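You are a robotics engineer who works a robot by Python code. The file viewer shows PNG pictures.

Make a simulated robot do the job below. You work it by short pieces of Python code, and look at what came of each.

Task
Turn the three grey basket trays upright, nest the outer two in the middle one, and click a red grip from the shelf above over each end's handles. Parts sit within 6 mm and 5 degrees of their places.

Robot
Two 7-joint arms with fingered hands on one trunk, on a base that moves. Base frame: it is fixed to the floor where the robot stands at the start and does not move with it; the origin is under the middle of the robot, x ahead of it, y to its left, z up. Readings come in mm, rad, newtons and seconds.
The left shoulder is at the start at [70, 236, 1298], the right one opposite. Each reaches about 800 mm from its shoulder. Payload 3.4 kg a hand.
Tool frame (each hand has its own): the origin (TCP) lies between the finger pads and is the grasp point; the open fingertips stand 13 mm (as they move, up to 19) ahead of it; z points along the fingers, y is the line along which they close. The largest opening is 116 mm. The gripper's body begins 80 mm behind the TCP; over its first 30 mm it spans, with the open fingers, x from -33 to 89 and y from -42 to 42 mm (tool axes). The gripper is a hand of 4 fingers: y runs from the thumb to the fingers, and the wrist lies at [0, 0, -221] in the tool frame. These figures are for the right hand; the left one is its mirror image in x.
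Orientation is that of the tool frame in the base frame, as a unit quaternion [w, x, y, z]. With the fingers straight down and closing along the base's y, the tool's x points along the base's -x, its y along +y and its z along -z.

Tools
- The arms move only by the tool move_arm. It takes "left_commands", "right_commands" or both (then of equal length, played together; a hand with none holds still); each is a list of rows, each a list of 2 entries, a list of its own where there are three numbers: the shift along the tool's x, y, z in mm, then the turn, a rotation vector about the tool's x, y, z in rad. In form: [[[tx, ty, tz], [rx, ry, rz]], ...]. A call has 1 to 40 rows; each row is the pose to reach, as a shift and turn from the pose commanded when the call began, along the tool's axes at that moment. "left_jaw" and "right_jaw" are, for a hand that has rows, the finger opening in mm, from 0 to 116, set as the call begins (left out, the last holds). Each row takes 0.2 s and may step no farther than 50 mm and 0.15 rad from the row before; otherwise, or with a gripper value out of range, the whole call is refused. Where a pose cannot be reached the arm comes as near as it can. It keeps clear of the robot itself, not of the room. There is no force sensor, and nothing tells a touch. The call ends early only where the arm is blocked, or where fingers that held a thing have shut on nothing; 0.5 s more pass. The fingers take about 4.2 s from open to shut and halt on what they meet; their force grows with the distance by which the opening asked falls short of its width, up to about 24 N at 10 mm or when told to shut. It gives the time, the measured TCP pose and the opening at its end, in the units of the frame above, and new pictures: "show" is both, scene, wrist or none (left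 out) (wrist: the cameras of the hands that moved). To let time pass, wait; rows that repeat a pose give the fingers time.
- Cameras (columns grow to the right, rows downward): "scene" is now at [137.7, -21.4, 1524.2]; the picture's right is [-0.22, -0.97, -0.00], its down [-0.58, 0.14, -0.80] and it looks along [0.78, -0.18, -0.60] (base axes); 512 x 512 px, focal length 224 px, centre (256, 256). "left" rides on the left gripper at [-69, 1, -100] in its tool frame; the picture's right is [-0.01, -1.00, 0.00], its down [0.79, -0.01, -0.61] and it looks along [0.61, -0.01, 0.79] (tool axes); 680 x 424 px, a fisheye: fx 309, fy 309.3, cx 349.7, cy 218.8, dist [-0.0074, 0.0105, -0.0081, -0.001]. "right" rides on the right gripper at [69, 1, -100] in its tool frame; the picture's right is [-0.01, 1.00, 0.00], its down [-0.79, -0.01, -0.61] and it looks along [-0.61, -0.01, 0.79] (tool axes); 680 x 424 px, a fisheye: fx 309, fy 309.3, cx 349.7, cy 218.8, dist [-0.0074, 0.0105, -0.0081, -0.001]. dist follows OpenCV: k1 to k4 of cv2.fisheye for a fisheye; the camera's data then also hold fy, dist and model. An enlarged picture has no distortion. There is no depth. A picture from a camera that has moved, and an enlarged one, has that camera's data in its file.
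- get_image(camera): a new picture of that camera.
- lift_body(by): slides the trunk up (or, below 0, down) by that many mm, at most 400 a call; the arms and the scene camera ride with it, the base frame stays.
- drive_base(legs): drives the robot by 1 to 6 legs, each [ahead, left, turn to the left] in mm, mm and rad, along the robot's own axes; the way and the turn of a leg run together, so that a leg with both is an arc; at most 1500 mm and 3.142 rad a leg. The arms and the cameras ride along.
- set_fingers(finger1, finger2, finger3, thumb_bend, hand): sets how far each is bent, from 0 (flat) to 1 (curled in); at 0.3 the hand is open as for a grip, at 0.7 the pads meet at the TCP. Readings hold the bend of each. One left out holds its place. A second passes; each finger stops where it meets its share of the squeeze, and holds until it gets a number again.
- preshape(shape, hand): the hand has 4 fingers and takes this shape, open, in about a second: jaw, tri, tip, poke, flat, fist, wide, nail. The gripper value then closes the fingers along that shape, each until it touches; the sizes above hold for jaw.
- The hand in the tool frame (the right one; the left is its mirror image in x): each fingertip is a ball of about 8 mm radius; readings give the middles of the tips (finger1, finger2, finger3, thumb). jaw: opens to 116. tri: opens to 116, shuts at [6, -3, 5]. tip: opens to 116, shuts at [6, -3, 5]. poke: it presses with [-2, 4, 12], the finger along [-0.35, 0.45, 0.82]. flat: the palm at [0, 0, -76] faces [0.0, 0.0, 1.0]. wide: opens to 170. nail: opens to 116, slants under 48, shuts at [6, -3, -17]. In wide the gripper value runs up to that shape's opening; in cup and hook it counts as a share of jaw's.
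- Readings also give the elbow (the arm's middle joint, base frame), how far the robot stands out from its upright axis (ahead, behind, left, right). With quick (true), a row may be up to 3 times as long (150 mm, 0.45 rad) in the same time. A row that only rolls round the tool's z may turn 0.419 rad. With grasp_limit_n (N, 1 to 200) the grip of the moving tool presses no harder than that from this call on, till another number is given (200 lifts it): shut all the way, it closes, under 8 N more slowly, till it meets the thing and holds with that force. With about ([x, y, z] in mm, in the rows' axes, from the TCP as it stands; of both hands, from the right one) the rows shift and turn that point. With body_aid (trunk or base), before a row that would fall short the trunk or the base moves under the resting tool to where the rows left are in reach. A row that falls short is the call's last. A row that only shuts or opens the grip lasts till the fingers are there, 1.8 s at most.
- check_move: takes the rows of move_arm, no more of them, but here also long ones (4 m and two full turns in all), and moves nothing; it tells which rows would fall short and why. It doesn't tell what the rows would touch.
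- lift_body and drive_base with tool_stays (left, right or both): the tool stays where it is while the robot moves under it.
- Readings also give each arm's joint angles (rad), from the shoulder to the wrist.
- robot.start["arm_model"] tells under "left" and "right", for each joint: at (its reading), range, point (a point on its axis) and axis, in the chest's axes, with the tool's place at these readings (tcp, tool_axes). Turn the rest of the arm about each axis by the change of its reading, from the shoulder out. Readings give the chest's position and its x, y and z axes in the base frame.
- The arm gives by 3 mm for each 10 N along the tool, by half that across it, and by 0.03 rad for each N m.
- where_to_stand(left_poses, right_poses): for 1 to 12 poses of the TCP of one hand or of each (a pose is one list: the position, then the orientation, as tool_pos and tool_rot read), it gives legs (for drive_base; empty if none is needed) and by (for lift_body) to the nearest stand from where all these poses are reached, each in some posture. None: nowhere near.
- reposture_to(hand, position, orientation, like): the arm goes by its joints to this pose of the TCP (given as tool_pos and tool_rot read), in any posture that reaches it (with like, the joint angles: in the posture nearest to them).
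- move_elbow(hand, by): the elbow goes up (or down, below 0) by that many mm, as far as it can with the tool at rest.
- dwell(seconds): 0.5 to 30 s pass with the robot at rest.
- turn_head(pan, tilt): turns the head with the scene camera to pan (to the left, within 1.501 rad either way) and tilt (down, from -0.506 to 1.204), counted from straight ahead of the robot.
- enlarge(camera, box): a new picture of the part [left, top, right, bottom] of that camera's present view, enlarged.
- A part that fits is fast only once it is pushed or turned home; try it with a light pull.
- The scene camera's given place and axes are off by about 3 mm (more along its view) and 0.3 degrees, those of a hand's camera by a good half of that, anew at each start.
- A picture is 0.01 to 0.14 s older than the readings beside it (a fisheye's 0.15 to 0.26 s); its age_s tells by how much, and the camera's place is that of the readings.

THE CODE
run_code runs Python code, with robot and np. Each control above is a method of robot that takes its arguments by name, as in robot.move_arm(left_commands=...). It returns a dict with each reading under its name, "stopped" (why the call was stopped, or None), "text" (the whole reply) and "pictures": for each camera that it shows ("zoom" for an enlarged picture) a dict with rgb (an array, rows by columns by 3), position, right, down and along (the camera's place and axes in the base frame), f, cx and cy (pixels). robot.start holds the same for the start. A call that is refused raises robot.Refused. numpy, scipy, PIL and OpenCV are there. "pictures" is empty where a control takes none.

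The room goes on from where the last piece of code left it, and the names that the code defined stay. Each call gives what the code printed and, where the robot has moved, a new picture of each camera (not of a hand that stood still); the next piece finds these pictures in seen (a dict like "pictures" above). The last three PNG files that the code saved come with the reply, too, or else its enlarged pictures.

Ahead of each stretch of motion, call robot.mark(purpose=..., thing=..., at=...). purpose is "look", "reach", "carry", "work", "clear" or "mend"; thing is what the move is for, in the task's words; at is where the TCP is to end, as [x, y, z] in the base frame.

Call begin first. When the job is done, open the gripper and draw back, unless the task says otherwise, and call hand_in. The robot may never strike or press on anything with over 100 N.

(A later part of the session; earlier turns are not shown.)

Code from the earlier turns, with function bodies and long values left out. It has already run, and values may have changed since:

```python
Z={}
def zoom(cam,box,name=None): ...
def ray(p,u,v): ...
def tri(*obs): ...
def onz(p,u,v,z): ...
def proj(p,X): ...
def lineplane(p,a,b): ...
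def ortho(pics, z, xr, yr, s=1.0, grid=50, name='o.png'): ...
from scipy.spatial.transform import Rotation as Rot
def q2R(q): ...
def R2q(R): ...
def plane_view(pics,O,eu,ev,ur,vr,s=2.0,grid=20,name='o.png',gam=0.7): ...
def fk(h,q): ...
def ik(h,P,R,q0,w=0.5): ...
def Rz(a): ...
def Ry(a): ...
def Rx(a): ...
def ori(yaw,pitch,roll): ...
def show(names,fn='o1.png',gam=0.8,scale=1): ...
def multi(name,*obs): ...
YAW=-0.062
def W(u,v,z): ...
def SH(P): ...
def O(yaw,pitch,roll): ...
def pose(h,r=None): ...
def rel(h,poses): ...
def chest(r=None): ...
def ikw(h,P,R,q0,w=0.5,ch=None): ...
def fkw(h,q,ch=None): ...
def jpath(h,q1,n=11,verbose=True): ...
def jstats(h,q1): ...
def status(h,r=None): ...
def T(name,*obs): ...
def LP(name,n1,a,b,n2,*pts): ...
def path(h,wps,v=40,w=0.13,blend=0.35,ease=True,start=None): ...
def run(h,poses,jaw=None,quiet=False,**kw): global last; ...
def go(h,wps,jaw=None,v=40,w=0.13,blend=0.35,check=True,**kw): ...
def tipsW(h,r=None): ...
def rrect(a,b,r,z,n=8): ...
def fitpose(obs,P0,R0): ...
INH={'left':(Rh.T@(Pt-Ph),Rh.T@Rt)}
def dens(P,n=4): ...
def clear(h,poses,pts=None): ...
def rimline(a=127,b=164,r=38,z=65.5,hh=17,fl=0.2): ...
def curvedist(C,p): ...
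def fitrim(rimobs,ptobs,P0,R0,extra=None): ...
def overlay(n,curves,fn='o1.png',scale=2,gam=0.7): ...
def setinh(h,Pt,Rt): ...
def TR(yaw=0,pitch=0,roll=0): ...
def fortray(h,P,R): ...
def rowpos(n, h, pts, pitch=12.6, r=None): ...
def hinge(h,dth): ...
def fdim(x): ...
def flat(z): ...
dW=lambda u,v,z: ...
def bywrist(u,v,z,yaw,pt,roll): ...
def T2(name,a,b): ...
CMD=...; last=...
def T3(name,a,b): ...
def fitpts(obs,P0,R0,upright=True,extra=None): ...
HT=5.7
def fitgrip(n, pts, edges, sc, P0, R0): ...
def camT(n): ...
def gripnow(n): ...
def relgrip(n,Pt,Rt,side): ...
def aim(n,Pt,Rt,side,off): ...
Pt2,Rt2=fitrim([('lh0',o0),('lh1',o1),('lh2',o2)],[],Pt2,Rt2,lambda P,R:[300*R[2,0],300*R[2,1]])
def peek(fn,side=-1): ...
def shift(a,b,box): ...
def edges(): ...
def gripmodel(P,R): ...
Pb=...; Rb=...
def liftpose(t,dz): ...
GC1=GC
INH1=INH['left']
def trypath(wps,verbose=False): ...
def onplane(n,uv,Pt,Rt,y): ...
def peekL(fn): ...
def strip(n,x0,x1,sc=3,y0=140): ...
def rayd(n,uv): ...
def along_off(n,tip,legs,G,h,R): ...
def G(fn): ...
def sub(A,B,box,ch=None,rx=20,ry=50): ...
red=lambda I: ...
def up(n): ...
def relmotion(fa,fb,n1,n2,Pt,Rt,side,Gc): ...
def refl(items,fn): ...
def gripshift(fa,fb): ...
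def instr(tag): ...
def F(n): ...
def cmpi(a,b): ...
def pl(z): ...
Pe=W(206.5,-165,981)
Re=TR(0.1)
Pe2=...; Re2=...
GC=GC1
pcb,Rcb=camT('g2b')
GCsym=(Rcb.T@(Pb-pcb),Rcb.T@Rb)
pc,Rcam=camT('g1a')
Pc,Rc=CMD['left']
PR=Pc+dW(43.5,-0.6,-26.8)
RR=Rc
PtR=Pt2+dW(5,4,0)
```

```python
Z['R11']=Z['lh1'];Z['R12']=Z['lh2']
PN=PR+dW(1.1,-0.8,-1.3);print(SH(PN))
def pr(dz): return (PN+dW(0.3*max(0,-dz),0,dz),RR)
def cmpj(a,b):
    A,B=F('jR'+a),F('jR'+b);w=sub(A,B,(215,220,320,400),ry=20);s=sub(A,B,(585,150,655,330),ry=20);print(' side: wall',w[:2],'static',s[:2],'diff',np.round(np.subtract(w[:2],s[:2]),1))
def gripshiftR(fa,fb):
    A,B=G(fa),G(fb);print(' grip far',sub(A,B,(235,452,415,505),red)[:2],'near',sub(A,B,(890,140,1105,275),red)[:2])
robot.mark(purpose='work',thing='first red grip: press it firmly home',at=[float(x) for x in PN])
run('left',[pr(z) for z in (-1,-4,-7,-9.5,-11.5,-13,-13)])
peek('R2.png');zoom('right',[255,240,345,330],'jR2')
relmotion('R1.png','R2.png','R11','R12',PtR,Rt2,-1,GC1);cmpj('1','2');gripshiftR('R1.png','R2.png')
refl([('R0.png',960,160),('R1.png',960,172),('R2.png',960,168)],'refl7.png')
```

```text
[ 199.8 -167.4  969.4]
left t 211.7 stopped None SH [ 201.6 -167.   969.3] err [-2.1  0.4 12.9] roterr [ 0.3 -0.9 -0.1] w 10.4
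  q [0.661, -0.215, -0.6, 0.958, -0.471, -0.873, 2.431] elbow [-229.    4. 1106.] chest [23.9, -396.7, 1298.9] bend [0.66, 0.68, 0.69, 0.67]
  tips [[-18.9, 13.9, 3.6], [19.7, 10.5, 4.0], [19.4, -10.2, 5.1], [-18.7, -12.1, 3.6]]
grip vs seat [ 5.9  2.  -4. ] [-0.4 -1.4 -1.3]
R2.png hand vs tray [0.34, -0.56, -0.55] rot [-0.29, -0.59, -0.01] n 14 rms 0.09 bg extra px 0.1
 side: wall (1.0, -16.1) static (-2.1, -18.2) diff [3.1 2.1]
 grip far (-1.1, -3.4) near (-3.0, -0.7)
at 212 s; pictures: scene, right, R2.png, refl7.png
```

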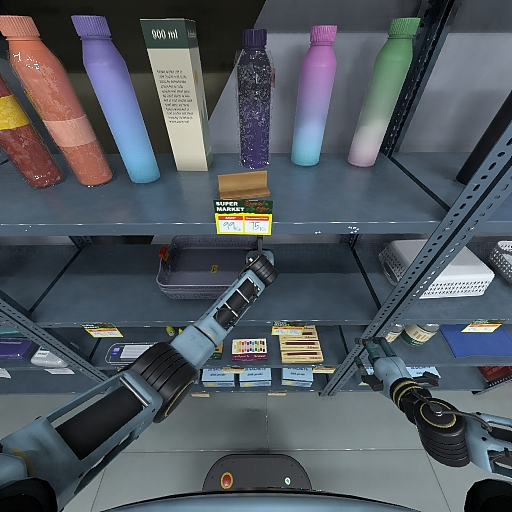

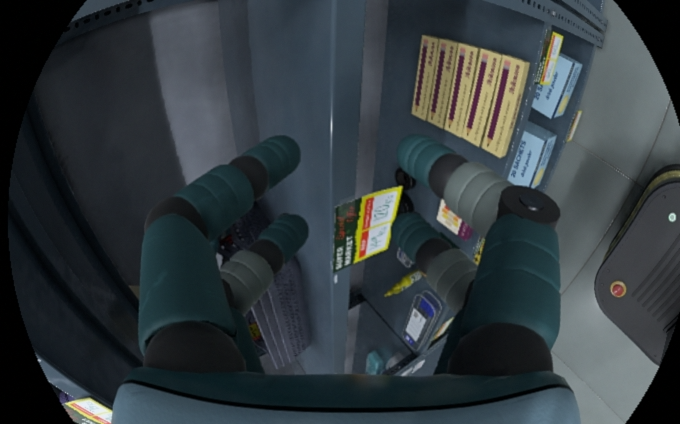

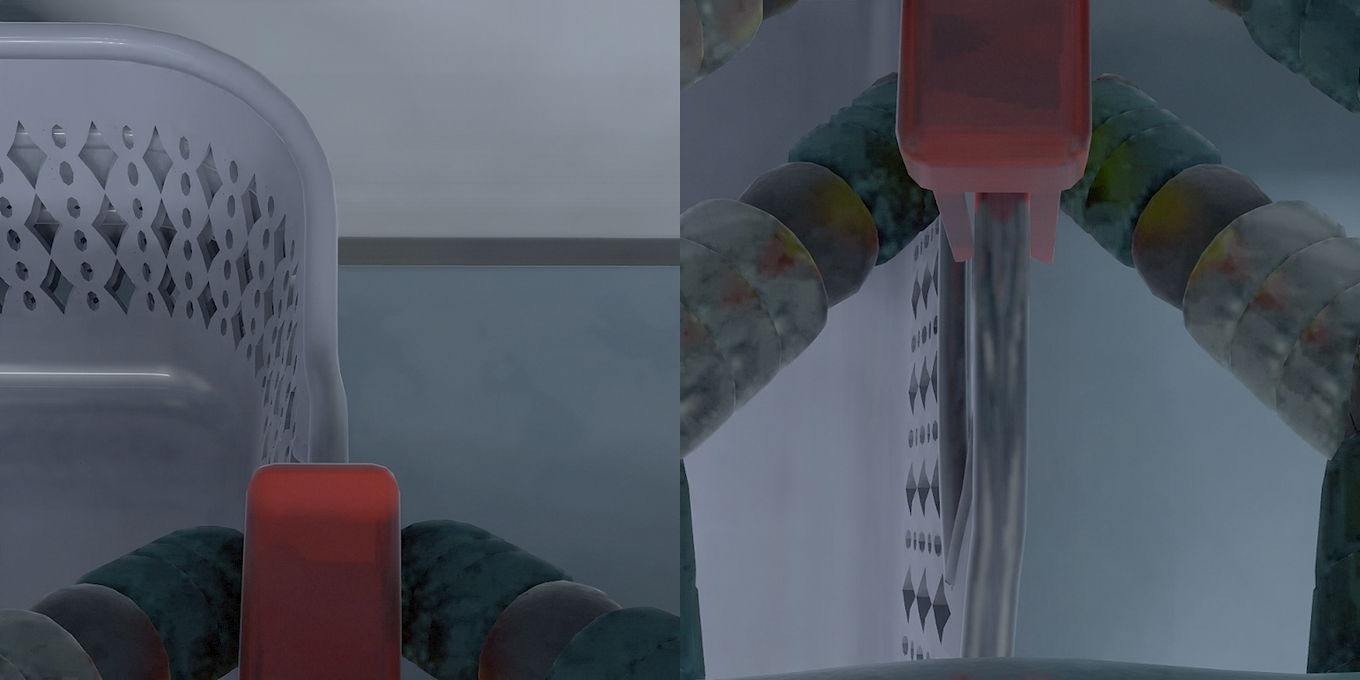

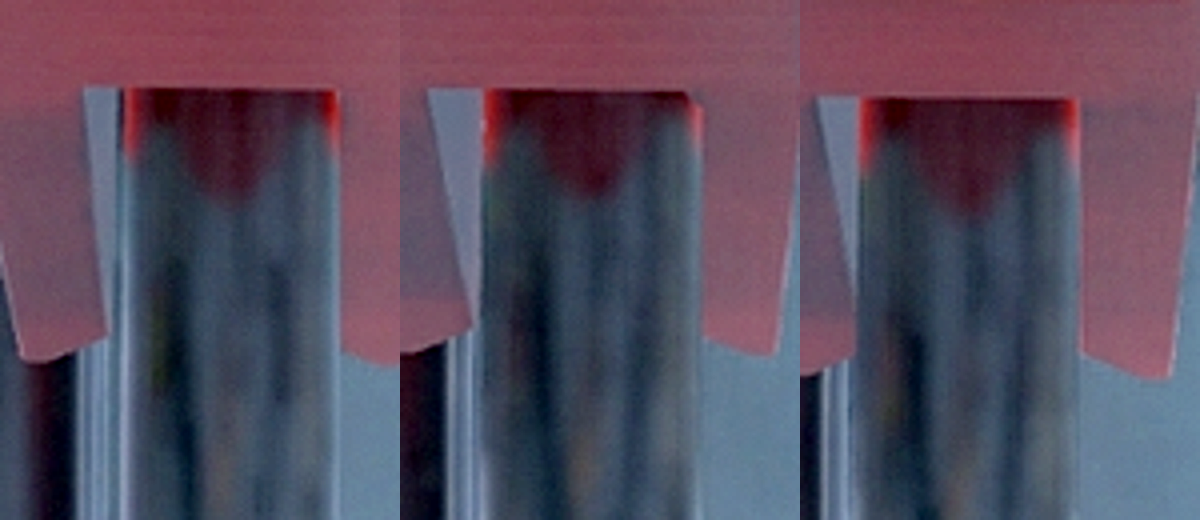

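```python
robot.mark(purpose='work',thing='first red grip: light pull to check that it has clicked on',at=[float(x) for x in pr(7)[0]])
run('left',[pr(z) for z in (-10,-6.5,-3.5,-1,0.8,2,3,4.2,5.6,7)])
peek('R3.png');zoom('right',[255,240,345,330],'jR3')
relmotion('R1.png','R3.png','R11','R12',PtR,Rt2,-1,GC1);cmpj('0','3');gripshiftR('R1.png','R3.png')
show(['jR0','jR3'],'jR3.png',gam=0.55,scale=1.0)
```

```text
left t 214.1 stopped None SH [ 202.5 -165.9  975.5] err [ 2.7  1.5 -0.9] roterr [ 0.2 -0.2  0.2] w 10.3
  q [0.642, -0.208, -0.593, 1.03, -0.45, -0.923, 2.391] elbow [-230.   10. 1102.] chest [32.0, -396.7, 1298.5] bend [0.66, 0.68, 0.69, 0.67]
  tips [[-18.9, 13.9, 3.6], [19.7, 10.5, 4.0], [19.4, -10.2, 5.1], [-18.7, -12.1, 3.6]]
grip vs seat [6.3 3.3 2.9] [-0.2 -0.6 -1.5]
R3.png hand vs tray [0.41, -0.75, 0.17] rot [0.76, 0.14, -0.05] n 14 rms 0.18 bg extra px 19.1
 side: wall (-19.3, 1.6) static (0.6, -1.2) diff [-19.9   2.8]
 grip far (-3.1, 1.0) near (-3.4, 1.1)
at 214 s; pictures: scene, right, left, R3.png, jR3.png
```

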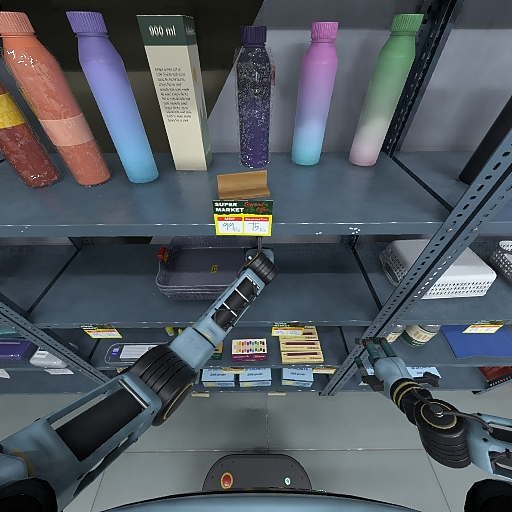

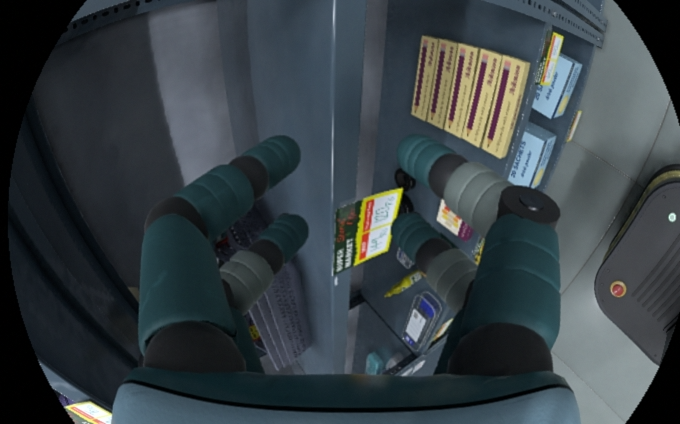

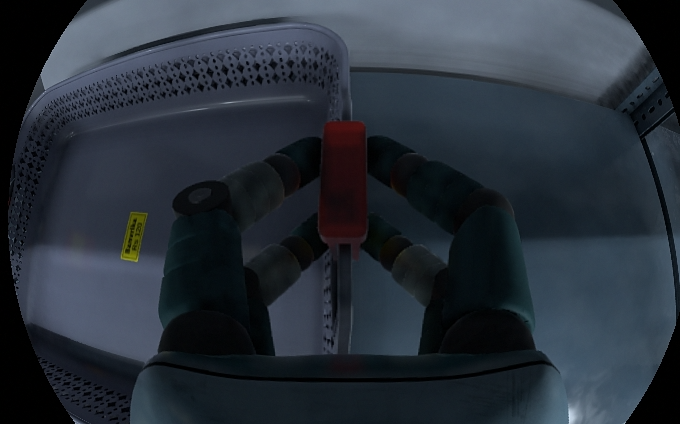

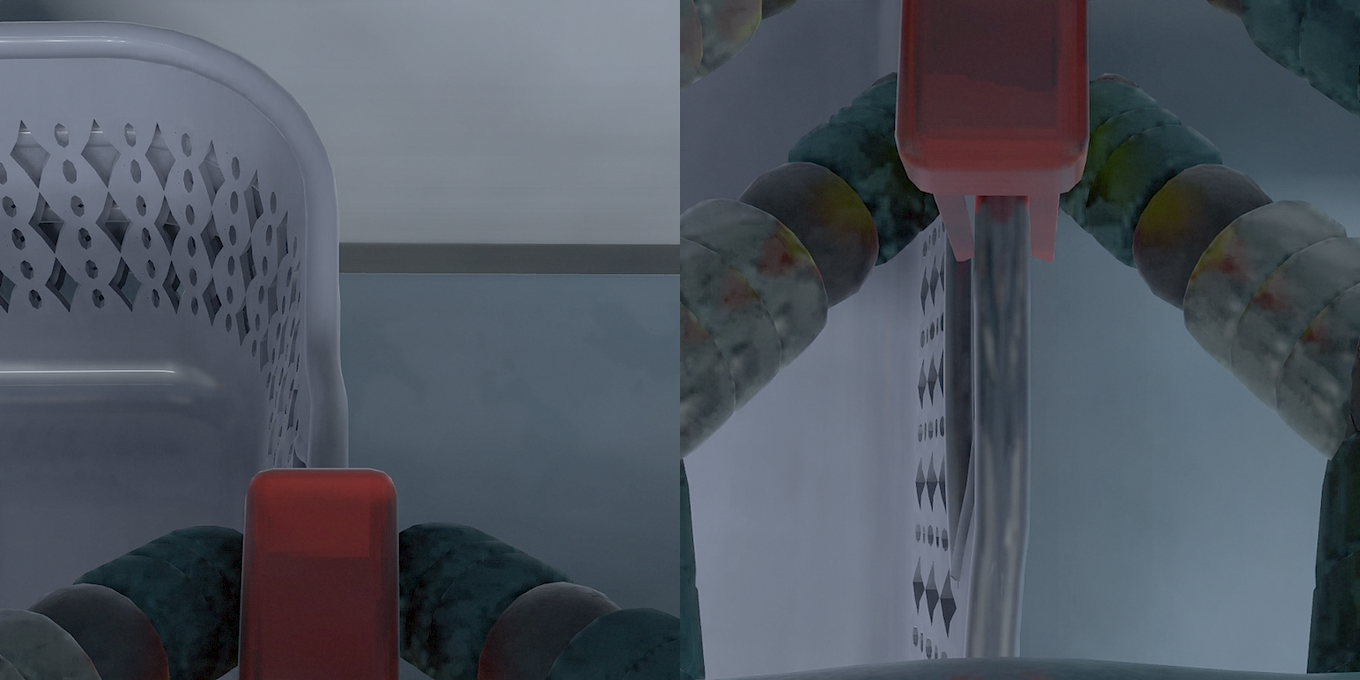

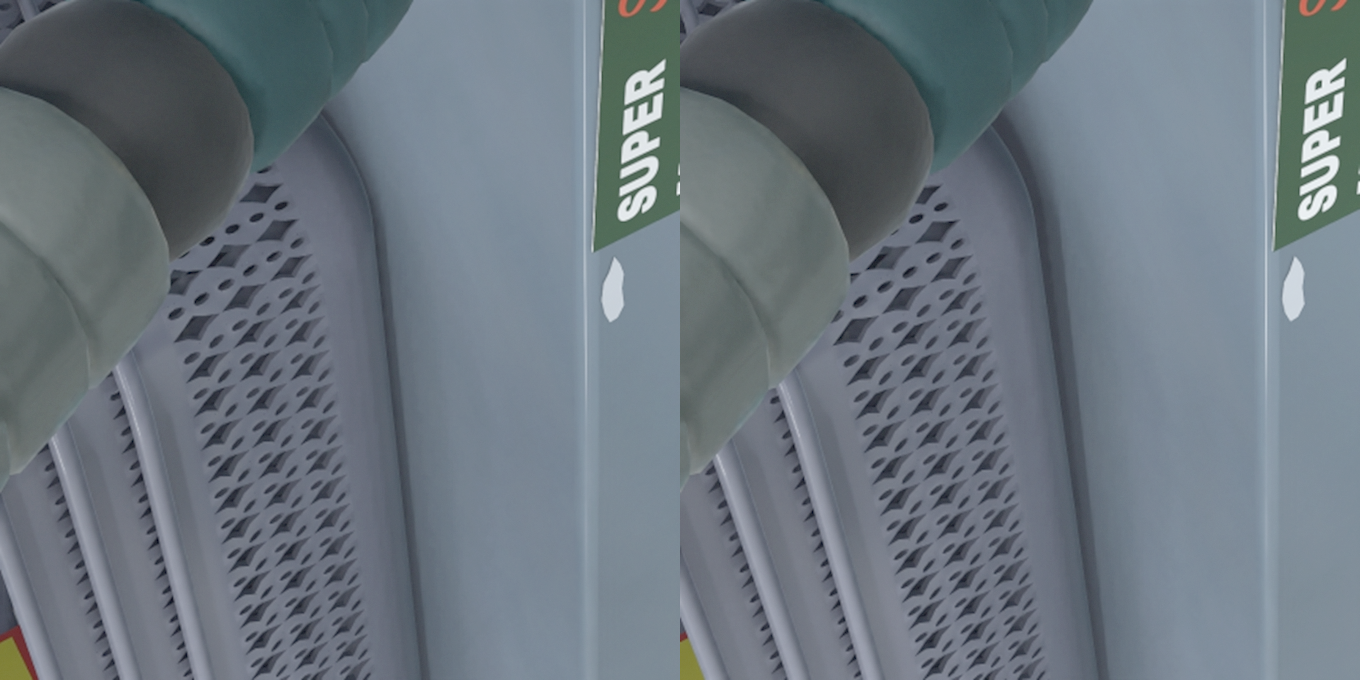

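```python
Pend=W(-60,-130,1005)
robot.mark(purpose='clear',thing='first red grip on the right handles',at=[float(x) for x in Pend])
run('left',[pr(z) for z in (5.5,3.5,1.8,0.4)],quiet=True)
run('left',[pr(0.4)],jaw=40)
ok=last['left_width']>34
if ok: go('left',[(pr(0.4)[0]+dW(-66,0,44),RR),(W(40,-160,1014),O(-4,32,-90)),(Pend,O(-15,28,-90))],v=36)
zoom('scene',[145,210,280,345],'fin1');zoom('scene',[235,230,285,280],'fin2');zoom('scene',[143,230,198,285],'fin3')
show(['fin1','fin2','fin3'],'final_a.png',gam=0.55,scale=1.0)
```

```text
left t 216.4 stopped None SH [ 200.6 -166.   969.7] err [ 0.8  1.4 -0.1] roterr [ 0.2 -0.1  0.1] w 40.6
  q [0.639, -0.209, -0.593, 1.014, -0.461, -0.908, 2.403] elbow [-234.    9. 1100.] chest [31.0, -397.7, 1298.6] bend [0.56, 0.56, 0.56, 0.56]
  tips [[-18.5, 27.9, 4.2], [19.0, 28.4, 4.7], [18.9, -28.1, 3.5], [-19.1, -28.7, 3.8]]
left t 219.0 stopped None SH [ -56.5 -129.  1006.1] err [3.5 1.  1.1] roterr [ 0.3 -0.1  0.4] w 41.2
  q [-0.12, 0.365, -0.846, 2.272, -0.552, -1.07, 2.33] elbow [-422.  161. 1033.] chest [30.4, -395.8, 1298.4] bend [0.56, 0.56, 0.56, 0.56]
  tips [[-18.5, 27.9, 4.2], [19.0, 28.4, 4.7], [18.9, -28.1, 3.5], [-19.1, -28.7, 3.8]]
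at 219 s; pictures: scene, left, final_a.png
```

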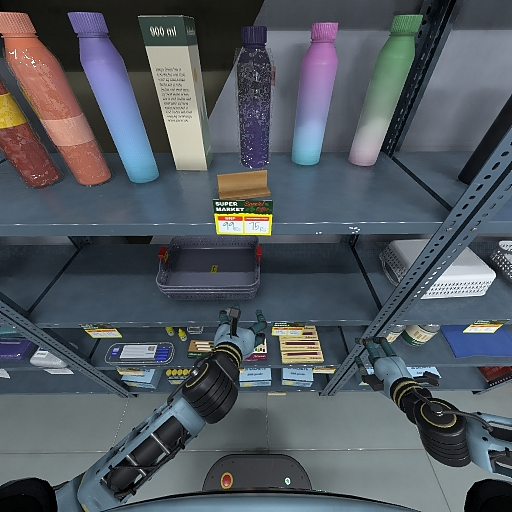

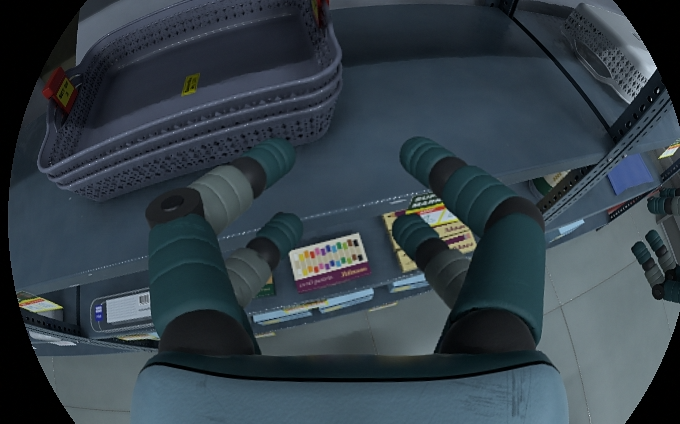

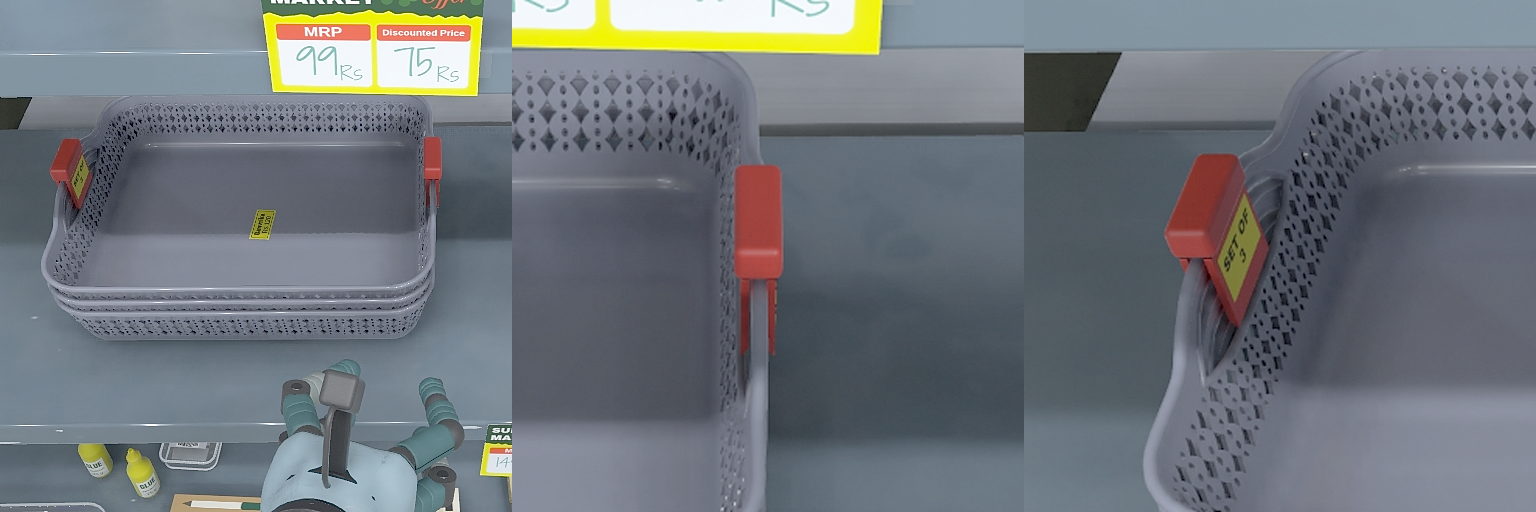

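```python
zoom('left',[60,0,350,205],'fin4');zoom('right',[205,215,265,275],'fin5');zoom('right',[255,300,335,380],'iR7')
show(['fin4','fin5','iR7'],'final_b.png',gam=0.55,scale=0.8)
A,B=F('iR6'),F('iR7');print('left end since its release: wall',sub(A,B,(320,280,430,420),ry=20),'toprim',sub(A,B,(190,530,240,590),ry=20),'midrim',sub(A,B,(255,510,290,555),ry=20))
A,B=F('st2b'),F('fin2');print('grip1',sub(A,B,(215,155,285,360),ry=25),'wall',sub(A,B,(40,70,200,160),ry=15,rx=10))
```

```text
left end since its release: wall (1.1, -1.8, 0.97) toprim (1.3, -4.3, 0.92) midrim (1.7, -2.2, 0.97)
grip1 (0.1, 0.3, 0.97) wall (0.7, 0.1, 0.98)
at 219 s; pictures: final_b.png
```

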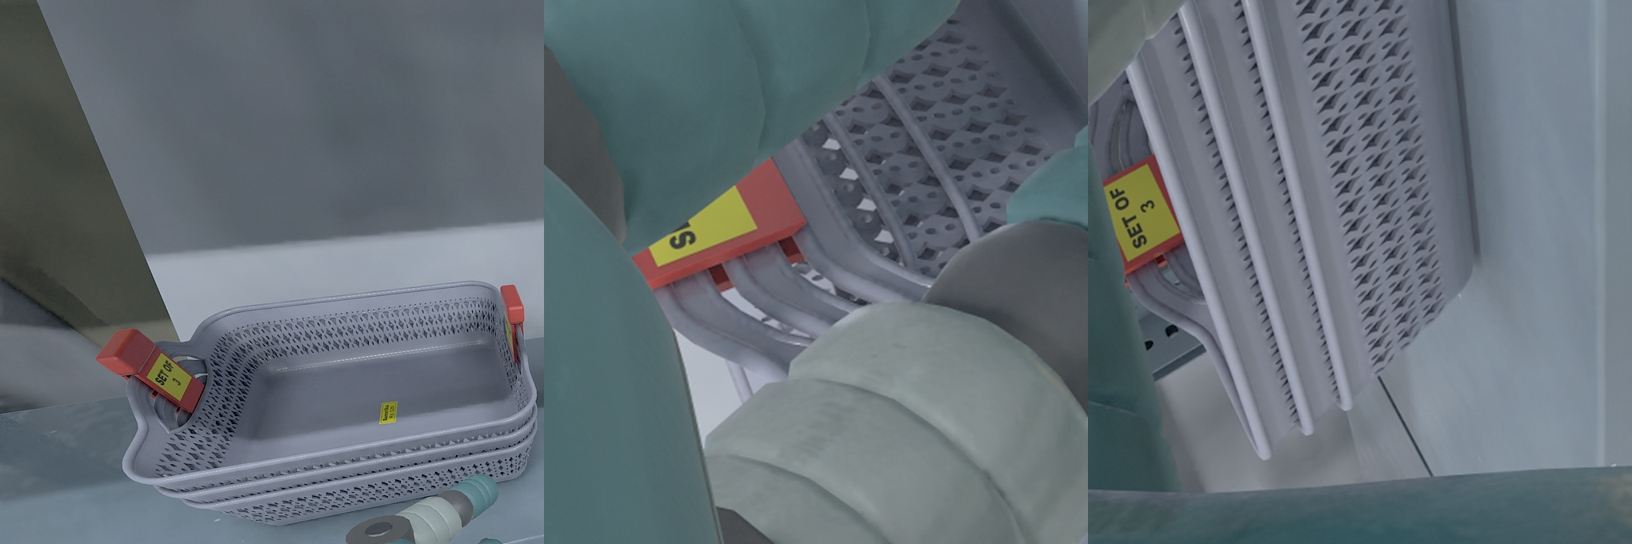

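Request:
hand_in()

```text
Handed in.
```

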